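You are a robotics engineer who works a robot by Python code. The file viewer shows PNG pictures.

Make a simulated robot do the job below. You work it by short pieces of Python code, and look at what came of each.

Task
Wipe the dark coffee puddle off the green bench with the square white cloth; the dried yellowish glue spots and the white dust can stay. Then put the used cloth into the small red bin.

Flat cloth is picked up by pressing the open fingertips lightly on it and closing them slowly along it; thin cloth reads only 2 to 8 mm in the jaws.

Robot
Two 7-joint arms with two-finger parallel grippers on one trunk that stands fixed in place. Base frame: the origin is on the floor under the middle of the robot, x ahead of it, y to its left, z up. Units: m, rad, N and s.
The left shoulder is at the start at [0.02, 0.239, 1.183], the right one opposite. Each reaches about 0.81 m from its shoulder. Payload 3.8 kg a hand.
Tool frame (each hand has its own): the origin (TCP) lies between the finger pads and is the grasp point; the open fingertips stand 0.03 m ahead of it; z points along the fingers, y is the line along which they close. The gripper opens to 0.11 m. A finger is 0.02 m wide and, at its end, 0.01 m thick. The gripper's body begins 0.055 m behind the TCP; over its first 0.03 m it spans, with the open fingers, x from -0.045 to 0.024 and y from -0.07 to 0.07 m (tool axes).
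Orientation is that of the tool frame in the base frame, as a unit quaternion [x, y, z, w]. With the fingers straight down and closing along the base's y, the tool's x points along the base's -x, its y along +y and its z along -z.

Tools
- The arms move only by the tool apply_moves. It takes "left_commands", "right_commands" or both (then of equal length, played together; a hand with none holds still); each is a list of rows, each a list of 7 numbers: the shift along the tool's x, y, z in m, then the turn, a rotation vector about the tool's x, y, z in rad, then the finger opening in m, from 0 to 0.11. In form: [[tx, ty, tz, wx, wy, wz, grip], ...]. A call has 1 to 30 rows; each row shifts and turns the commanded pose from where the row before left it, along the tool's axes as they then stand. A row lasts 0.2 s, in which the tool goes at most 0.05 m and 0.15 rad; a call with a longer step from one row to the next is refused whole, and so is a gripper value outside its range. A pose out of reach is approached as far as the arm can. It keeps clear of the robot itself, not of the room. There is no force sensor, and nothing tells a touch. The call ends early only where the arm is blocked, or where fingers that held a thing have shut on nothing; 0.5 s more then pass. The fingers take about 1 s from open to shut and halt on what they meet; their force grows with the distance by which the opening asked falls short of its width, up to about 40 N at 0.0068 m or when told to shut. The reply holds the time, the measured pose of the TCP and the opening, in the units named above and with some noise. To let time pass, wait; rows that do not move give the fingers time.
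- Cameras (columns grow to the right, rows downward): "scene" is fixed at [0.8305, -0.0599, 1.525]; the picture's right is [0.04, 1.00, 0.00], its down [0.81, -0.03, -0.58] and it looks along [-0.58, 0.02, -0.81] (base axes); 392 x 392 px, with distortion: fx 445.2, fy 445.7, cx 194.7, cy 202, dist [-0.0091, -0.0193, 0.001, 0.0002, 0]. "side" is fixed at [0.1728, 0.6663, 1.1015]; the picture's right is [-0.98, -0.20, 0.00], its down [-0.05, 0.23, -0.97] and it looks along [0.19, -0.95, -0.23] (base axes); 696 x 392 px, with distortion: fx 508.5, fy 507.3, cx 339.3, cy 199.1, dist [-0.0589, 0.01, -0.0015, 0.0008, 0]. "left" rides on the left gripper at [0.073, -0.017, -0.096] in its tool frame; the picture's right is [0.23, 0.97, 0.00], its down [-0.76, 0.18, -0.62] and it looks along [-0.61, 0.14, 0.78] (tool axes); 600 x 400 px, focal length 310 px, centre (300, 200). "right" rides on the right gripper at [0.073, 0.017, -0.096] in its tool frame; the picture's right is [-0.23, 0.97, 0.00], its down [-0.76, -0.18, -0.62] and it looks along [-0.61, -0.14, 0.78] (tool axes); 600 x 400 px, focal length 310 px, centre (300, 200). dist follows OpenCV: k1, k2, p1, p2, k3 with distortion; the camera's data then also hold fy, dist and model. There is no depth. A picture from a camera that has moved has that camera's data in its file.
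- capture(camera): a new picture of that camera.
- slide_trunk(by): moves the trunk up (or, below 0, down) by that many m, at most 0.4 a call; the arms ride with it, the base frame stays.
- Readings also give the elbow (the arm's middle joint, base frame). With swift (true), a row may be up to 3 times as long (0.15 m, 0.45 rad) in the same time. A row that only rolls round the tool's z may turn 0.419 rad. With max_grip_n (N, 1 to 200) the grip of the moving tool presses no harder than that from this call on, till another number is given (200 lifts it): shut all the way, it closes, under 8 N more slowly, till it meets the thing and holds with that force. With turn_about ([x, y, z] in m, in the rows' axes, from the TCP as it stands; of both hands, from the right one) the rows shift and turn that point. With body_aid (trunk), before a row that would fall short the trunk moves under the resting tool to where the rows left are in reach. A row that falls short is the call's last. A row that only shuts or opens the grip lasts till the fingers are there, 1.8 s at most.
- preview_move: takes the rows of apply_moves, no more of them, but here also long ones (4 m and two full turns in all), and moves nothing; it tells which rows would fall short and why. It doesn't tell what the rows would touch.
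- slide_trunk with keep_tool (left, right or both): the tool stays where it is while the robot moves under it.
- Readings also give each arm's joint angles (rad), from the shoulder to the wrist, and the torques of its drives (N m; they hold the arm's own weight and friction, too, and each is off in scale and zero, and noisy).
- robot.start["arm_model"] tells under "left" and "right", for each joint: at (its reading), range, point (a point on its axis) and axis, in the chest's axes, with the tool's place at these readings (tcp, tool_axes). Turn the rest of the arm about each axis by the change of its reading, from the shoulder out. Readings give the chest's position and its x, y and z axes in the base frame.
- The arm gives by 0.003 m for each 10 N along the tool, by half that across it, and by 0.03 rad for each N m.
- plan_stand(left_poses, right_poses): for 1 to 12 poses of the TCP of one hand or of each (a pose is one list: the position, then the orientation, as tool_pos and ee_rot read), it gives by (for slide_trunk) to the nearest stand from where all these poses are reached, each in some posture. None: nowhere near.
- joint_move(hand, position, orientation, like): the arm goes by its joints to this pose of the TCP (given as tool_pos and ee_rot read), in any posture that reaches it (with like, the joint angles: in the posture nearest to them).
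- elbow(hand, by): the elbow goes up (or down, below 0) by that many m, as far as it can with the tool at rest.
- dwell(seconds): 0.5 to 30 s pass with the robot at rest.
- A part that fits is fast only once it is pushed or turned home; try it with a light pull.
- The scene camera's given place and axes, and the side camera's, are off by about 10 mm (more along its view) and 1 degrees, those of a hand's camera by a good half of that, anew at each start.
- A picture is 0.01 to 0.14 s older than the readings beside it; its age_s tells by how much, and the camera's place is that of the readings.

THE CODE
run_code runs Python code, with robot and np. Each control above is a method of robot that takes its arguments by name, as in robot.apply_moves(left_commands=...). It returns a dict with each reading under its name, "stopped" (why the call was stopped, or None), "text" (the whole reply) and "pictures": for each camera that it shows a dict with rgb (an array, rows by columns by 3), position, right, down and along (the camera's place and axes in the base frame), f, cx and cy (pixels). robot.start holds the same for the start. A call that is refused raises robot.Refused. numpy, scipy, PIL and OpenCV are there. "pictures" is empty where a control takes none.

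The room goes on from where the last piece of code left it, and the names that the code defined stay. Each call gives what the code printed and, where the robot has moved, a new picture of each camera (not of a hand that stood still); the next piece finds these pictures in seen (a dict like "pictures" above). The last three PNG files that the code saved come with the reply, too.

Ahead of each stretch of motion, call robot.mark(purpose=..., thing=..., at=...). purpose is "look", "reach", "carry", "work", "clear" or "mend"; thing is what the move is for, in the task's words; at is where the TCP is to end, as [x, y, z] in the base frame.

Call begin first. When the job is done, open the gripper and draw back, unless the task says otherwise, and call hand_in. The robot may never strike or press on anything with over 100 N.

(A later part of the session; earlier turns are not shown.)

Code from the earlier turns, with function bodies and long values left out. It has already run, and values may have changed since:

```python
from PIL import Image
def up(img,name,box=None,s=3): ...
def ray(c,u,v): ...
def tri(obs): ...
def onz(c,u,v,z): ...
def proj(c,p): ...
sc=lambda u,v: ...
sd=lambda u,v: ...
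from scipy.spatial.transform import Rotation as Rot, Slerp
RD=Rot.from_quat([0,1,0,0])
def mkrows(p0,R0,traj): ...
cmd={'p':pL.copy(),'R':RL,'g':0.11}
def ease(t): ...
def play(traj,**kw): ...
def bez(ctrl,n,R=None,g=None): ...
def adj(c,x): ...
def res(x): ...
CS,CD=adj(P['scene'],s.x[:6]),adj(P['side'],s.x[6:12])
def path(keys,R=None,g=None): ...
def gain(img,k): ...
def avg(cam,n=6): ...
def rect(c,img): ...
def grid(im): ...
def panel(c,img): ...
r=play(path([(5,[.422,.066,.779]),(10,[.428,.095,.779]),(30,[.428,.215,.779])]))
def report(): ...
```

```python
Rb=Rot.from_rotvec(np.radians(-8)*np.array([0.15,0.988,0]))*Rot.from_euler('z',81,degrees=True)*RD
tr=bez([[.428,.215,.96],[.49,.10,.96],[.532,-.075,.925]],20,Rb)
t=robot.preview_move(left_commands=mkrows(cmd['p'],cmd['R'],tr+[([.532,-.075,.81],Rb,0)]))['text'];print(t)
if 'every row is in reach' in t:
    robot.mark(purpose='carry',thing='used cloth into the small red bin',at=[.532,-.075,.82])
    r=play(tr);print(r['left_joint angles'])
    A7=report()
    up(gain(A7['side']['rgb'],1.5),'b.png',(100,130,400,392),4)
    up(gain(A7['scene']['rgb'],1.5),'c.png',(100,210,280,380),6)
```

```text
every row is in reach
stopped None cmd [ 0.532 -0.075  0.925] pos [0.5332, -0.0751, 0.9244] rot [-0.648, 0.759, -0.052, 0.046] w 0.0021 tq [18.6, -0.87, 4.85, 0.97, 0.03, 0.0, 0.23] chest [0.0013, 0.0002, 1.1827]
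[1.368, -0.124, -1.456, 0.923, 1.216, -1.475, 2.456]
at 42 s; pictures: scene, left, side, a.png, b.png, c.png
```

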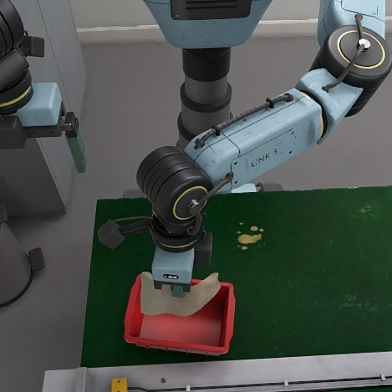

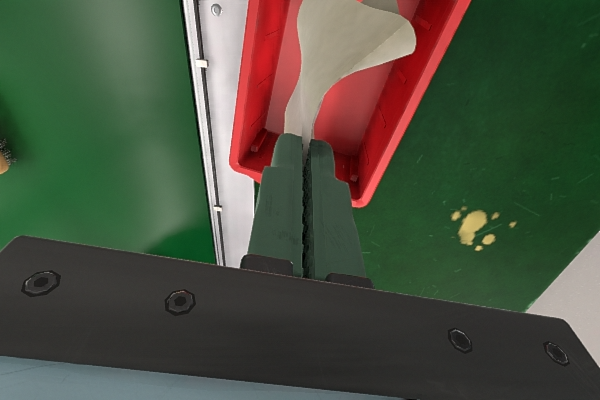

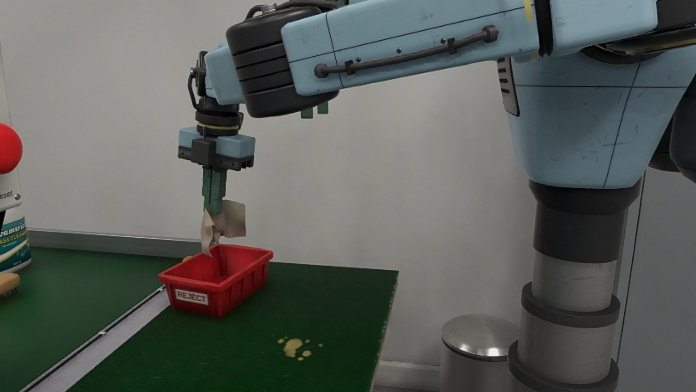

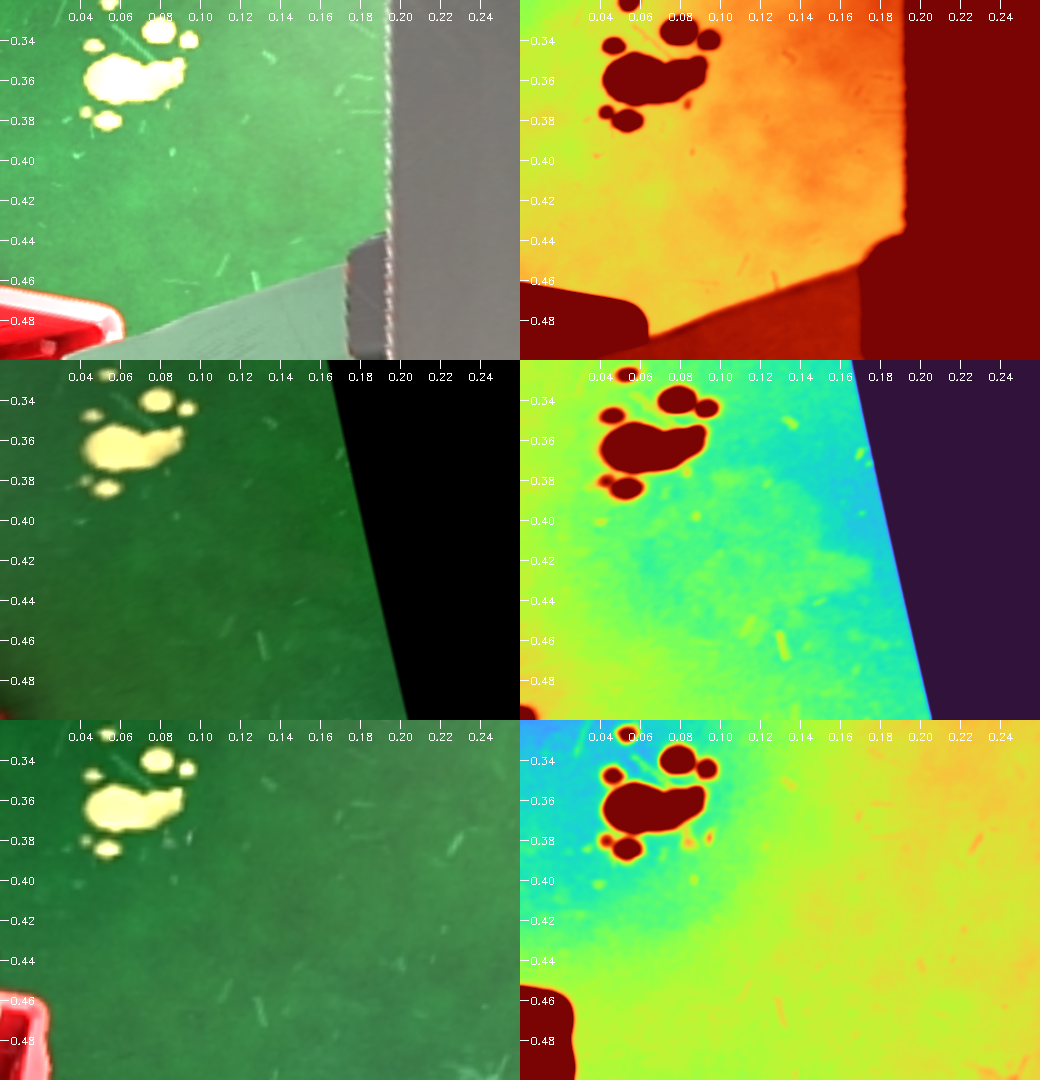

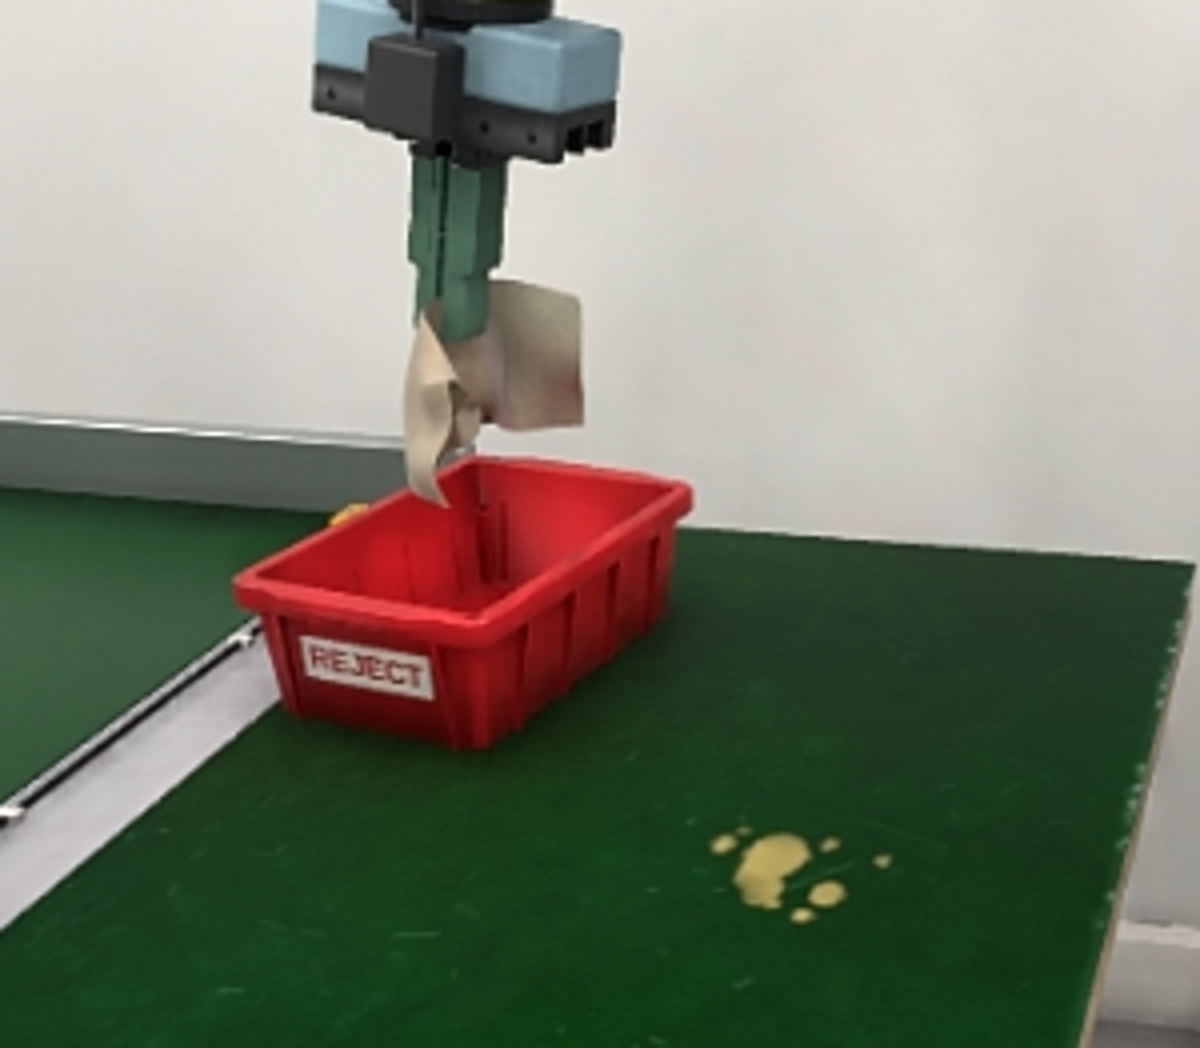

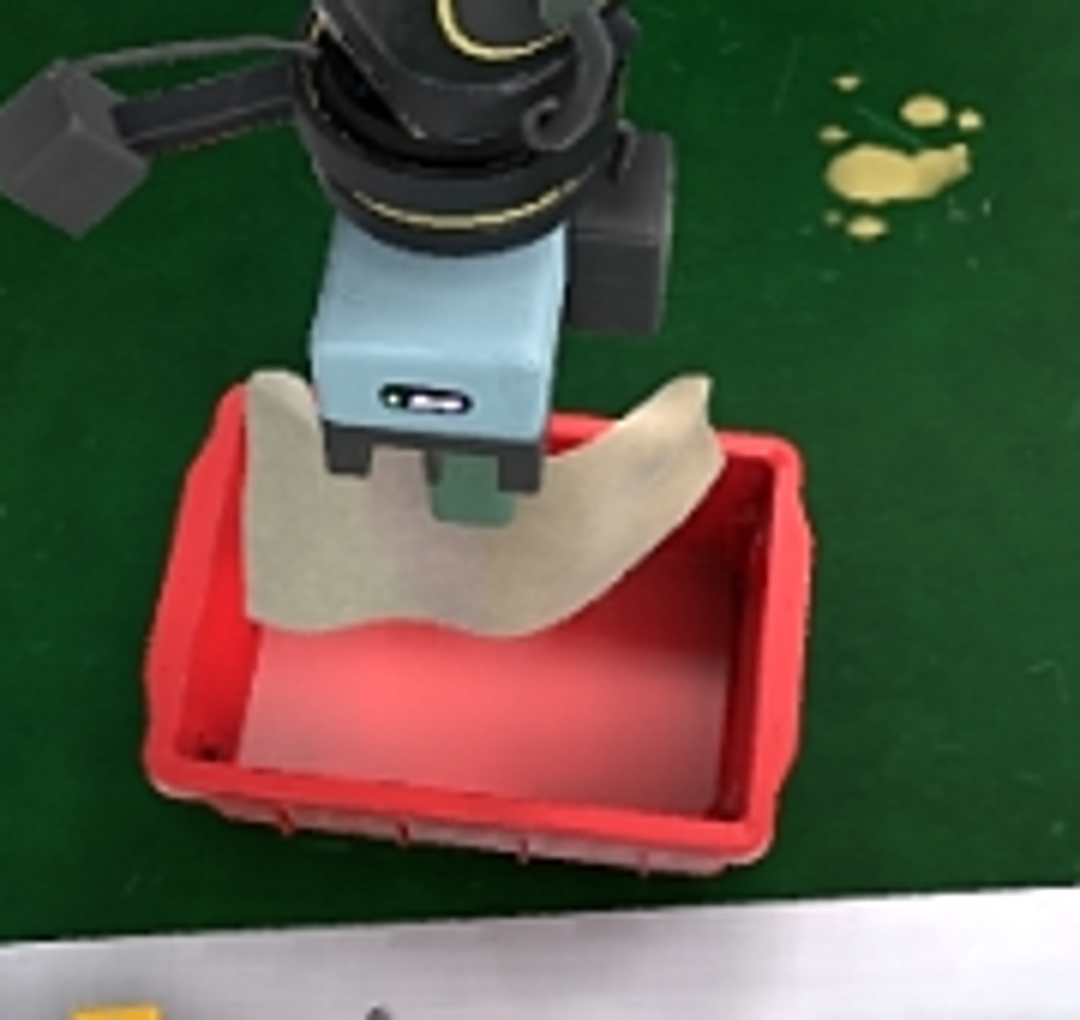

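```python
c1=lambda u,v:(CS,100+u/6-.5,210+v/6-.5);c2=lambda u,v:(CD,100+u/4-.5,130+v/4-.5)
BC=np.array([.5327,-.0756]);e1=np.array([.155,.988]);e2=np.array([.988,-.155])
for a,b in [((255,375),(580,296)),((252,450),(582,424)),((708,378),(455,376)),((725,458),(447,505)),((250,615),(485,425)),((530,635),(408,470))]:
    p,e=tri([c1(*a),c2(*b)]);print(p,e,'along',(p[:2]-BC)@e1,'across',(p[:2]-BC)@e2,proj(A7['left'],p))
for a in [(775,465),(745,820),(175,755),(245,410)]:
    p=onz(*c1(*a),.808);print('inner rim',(p[:2]-BC)@e1,(p[:2]-BC)@e2)
```

```text
[ 0.5045 -0.1315  0.8966] [0.0001, 0.0001] along -0.05963348527003697 across -0.01917003962978626 [400.7457  28.5325]
[ 0.5035 -0.1358  0.8404] [0.005, 0.005] along -0.06399015628171548 across -0.01957043188974875 [391.254    0.2273]
[ 0.5084 -0.0143  0.8927] [0.0008, 0.0008] along 0.05676461748623931 across -0.033507511615331186 [339.4051 252.0475]
[ 0.51   -0.0073  0.8444] [0.0006, 0.0006] along 0.06400629065106885 across -0.032980045761417005 [338.0725 209.7691]
[ 0.5495 -0.1357  0.8367] [0.0047, 0.0047] along -0.05673612056703492 across 0.025947424675434677 [297.6427  -9.2066]
[ 0.5548 -0.063   0.8369] [0.0003, 0.0003] along 0.01585224868289325 across 0.019908357599346557 [281.8545 125.6893]
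inner rim 0.07834232780181735 -0.050048706183509796
inner rim 0.0769544761204551 0.05347619762490314
inner rim -0.07818631079035378 0.052330317173963276
inner rim -0.07764724612431752 -0.05114741458980699
at 42 s; pictures: none, as the robot has not moved
```

```python
robot.mark(purpose='carry',thing='used cloth into the small red bin',at=[.534,-.076,.812])
r=play(bez([[.538,-.076,.87],[.534,-.076,.812]],9))
```

```text
stopped None cmd [ 0.534 -0.076  0.812] pos [0.5342, -0.0761, 0.8113] rot [-0.647, 0.759, -0.051, 0.047] w 0.0021 tq [16.98, -2.18, 3.18, 1.42, -0.02, 0.2, 0.25] chest [0.0013, 0.0003, 1.1825]
at 44 s; pictures: scene, left, side
```

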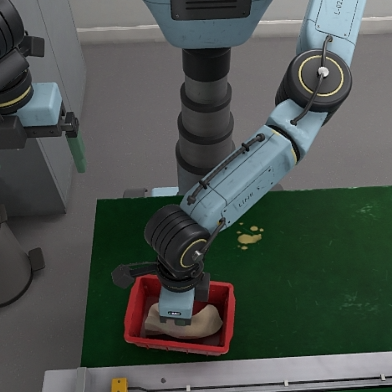

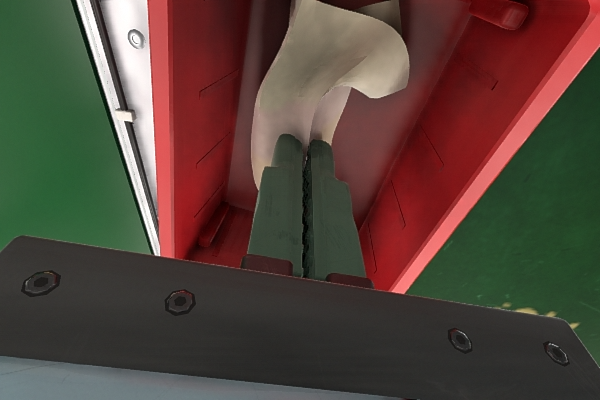

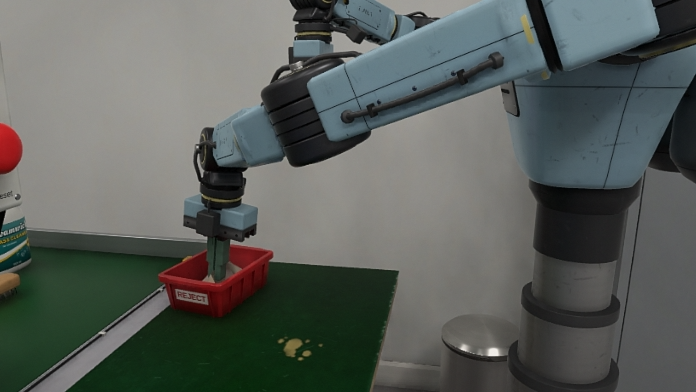

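```python
robot.mark(purpose='clear',thing='used cloth in the small red bin',at=[.48,-.02,.98])
p0=cmd['p'].copy()
tr=[(p0,Rb,0.04)]
up_=bez([[.53,-.076,.92],[.52,-.065,.96],[.48,-.02,.98]],11)
tr+=[(p,R,float(np.interp(p[2],[.86,.96],[.04,.11]))) for p,R,g in up_]
r=play(tr)
A8=report()
up(gain(A8['side']['rgb'],1.5),'b.png',(100,180,400,392),4)
up(gain(A8['scene']['rgb'],1.5),'c.png',(90,190,392,380),4)
```

```text
stopped None cmd [ 0.48 -0.02  0.98] pos [0.4807, -0.0195, 0.9801] rot [-0.647, 0.759, -0.054, 0.047] w 0.1099 tq [17.14, 0.21, 6.57, -0.15, 0.11, -0.04, 0.12] chest [0.0013, 0.0003, 1.1827]
at 48 s; pictures: scene, left, side, a.png, b.png, c.png
```

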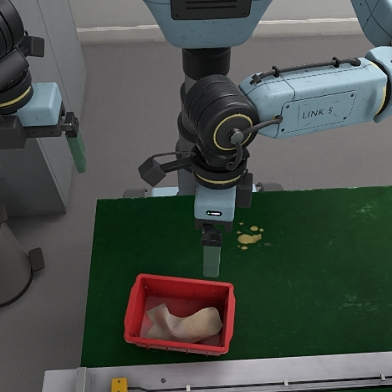

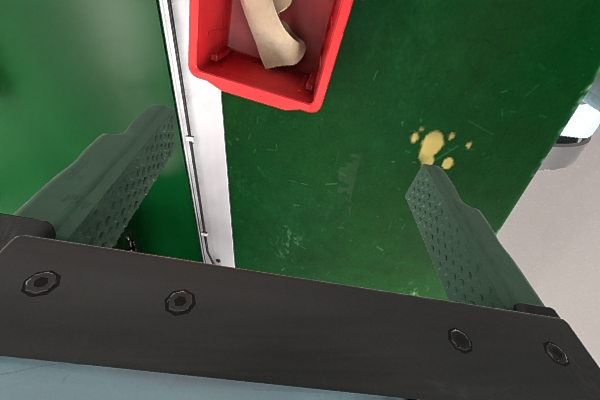

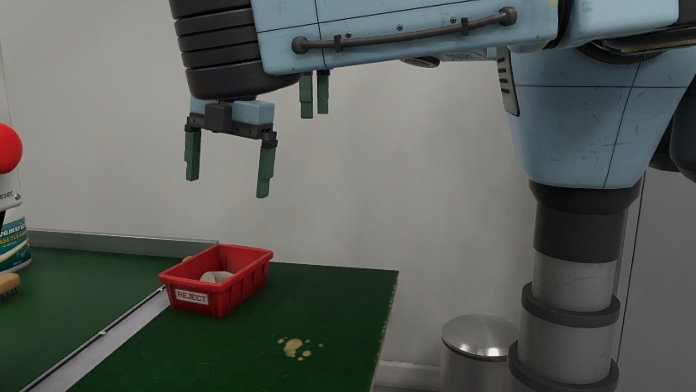

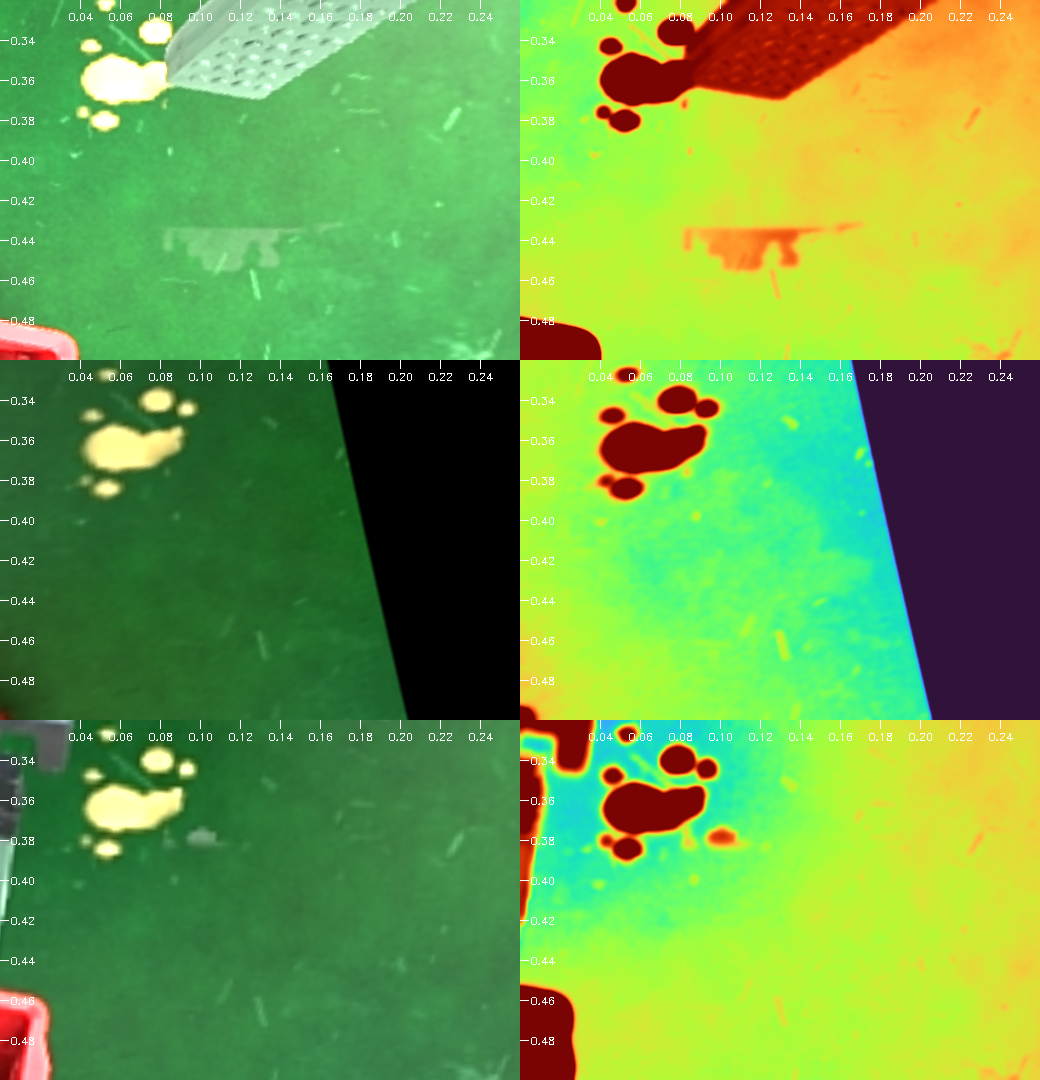

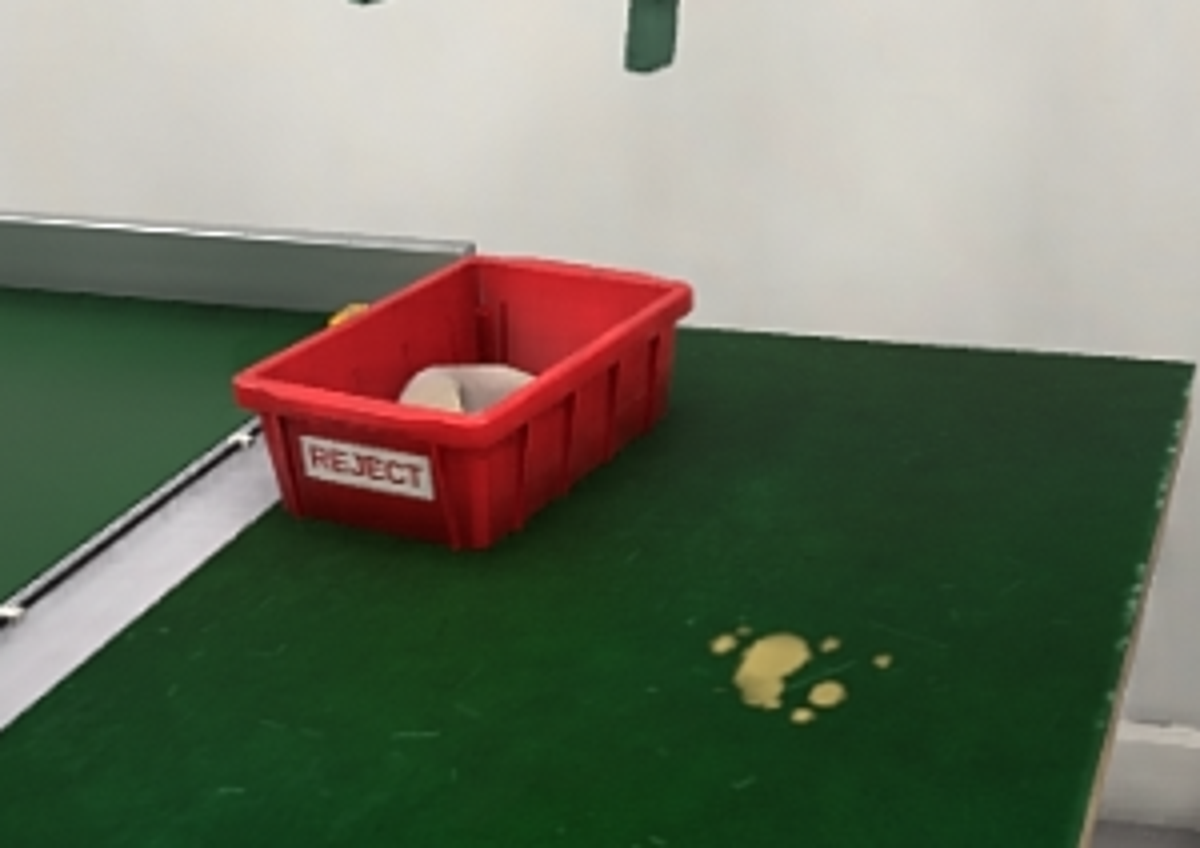

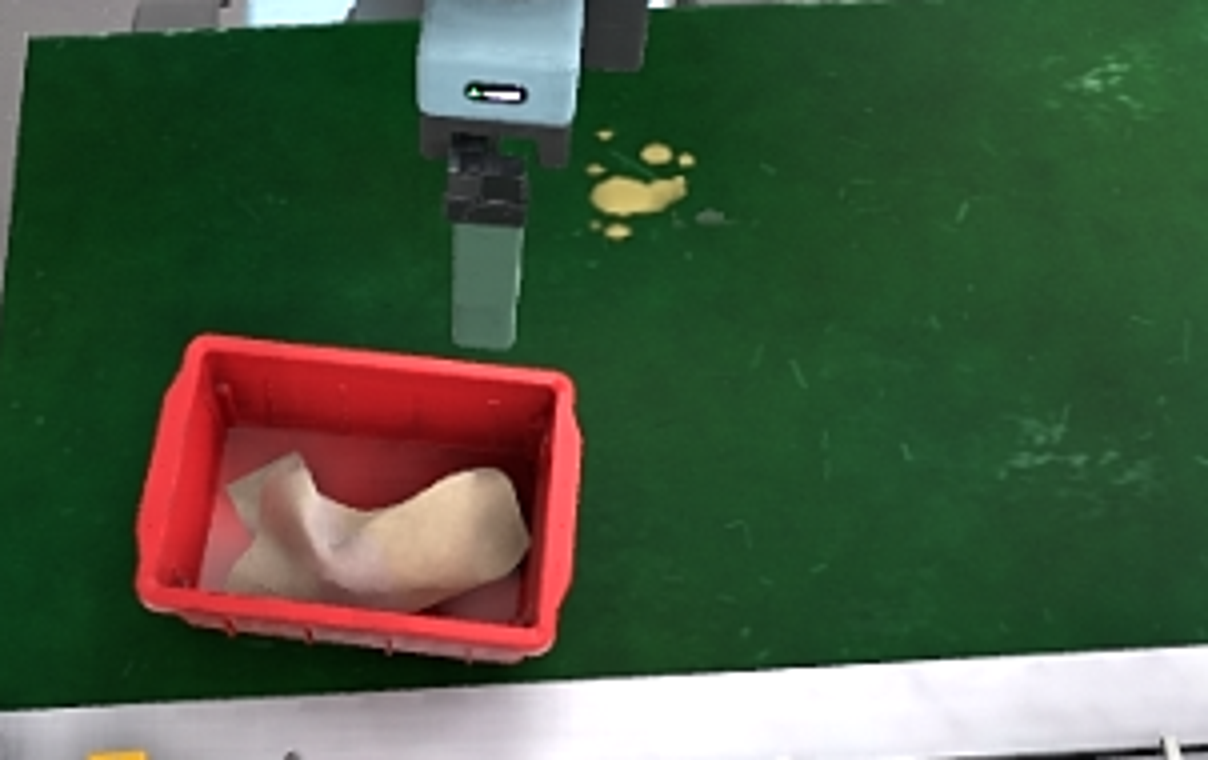

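Request:
hand_in()

```text
Handed in.
```

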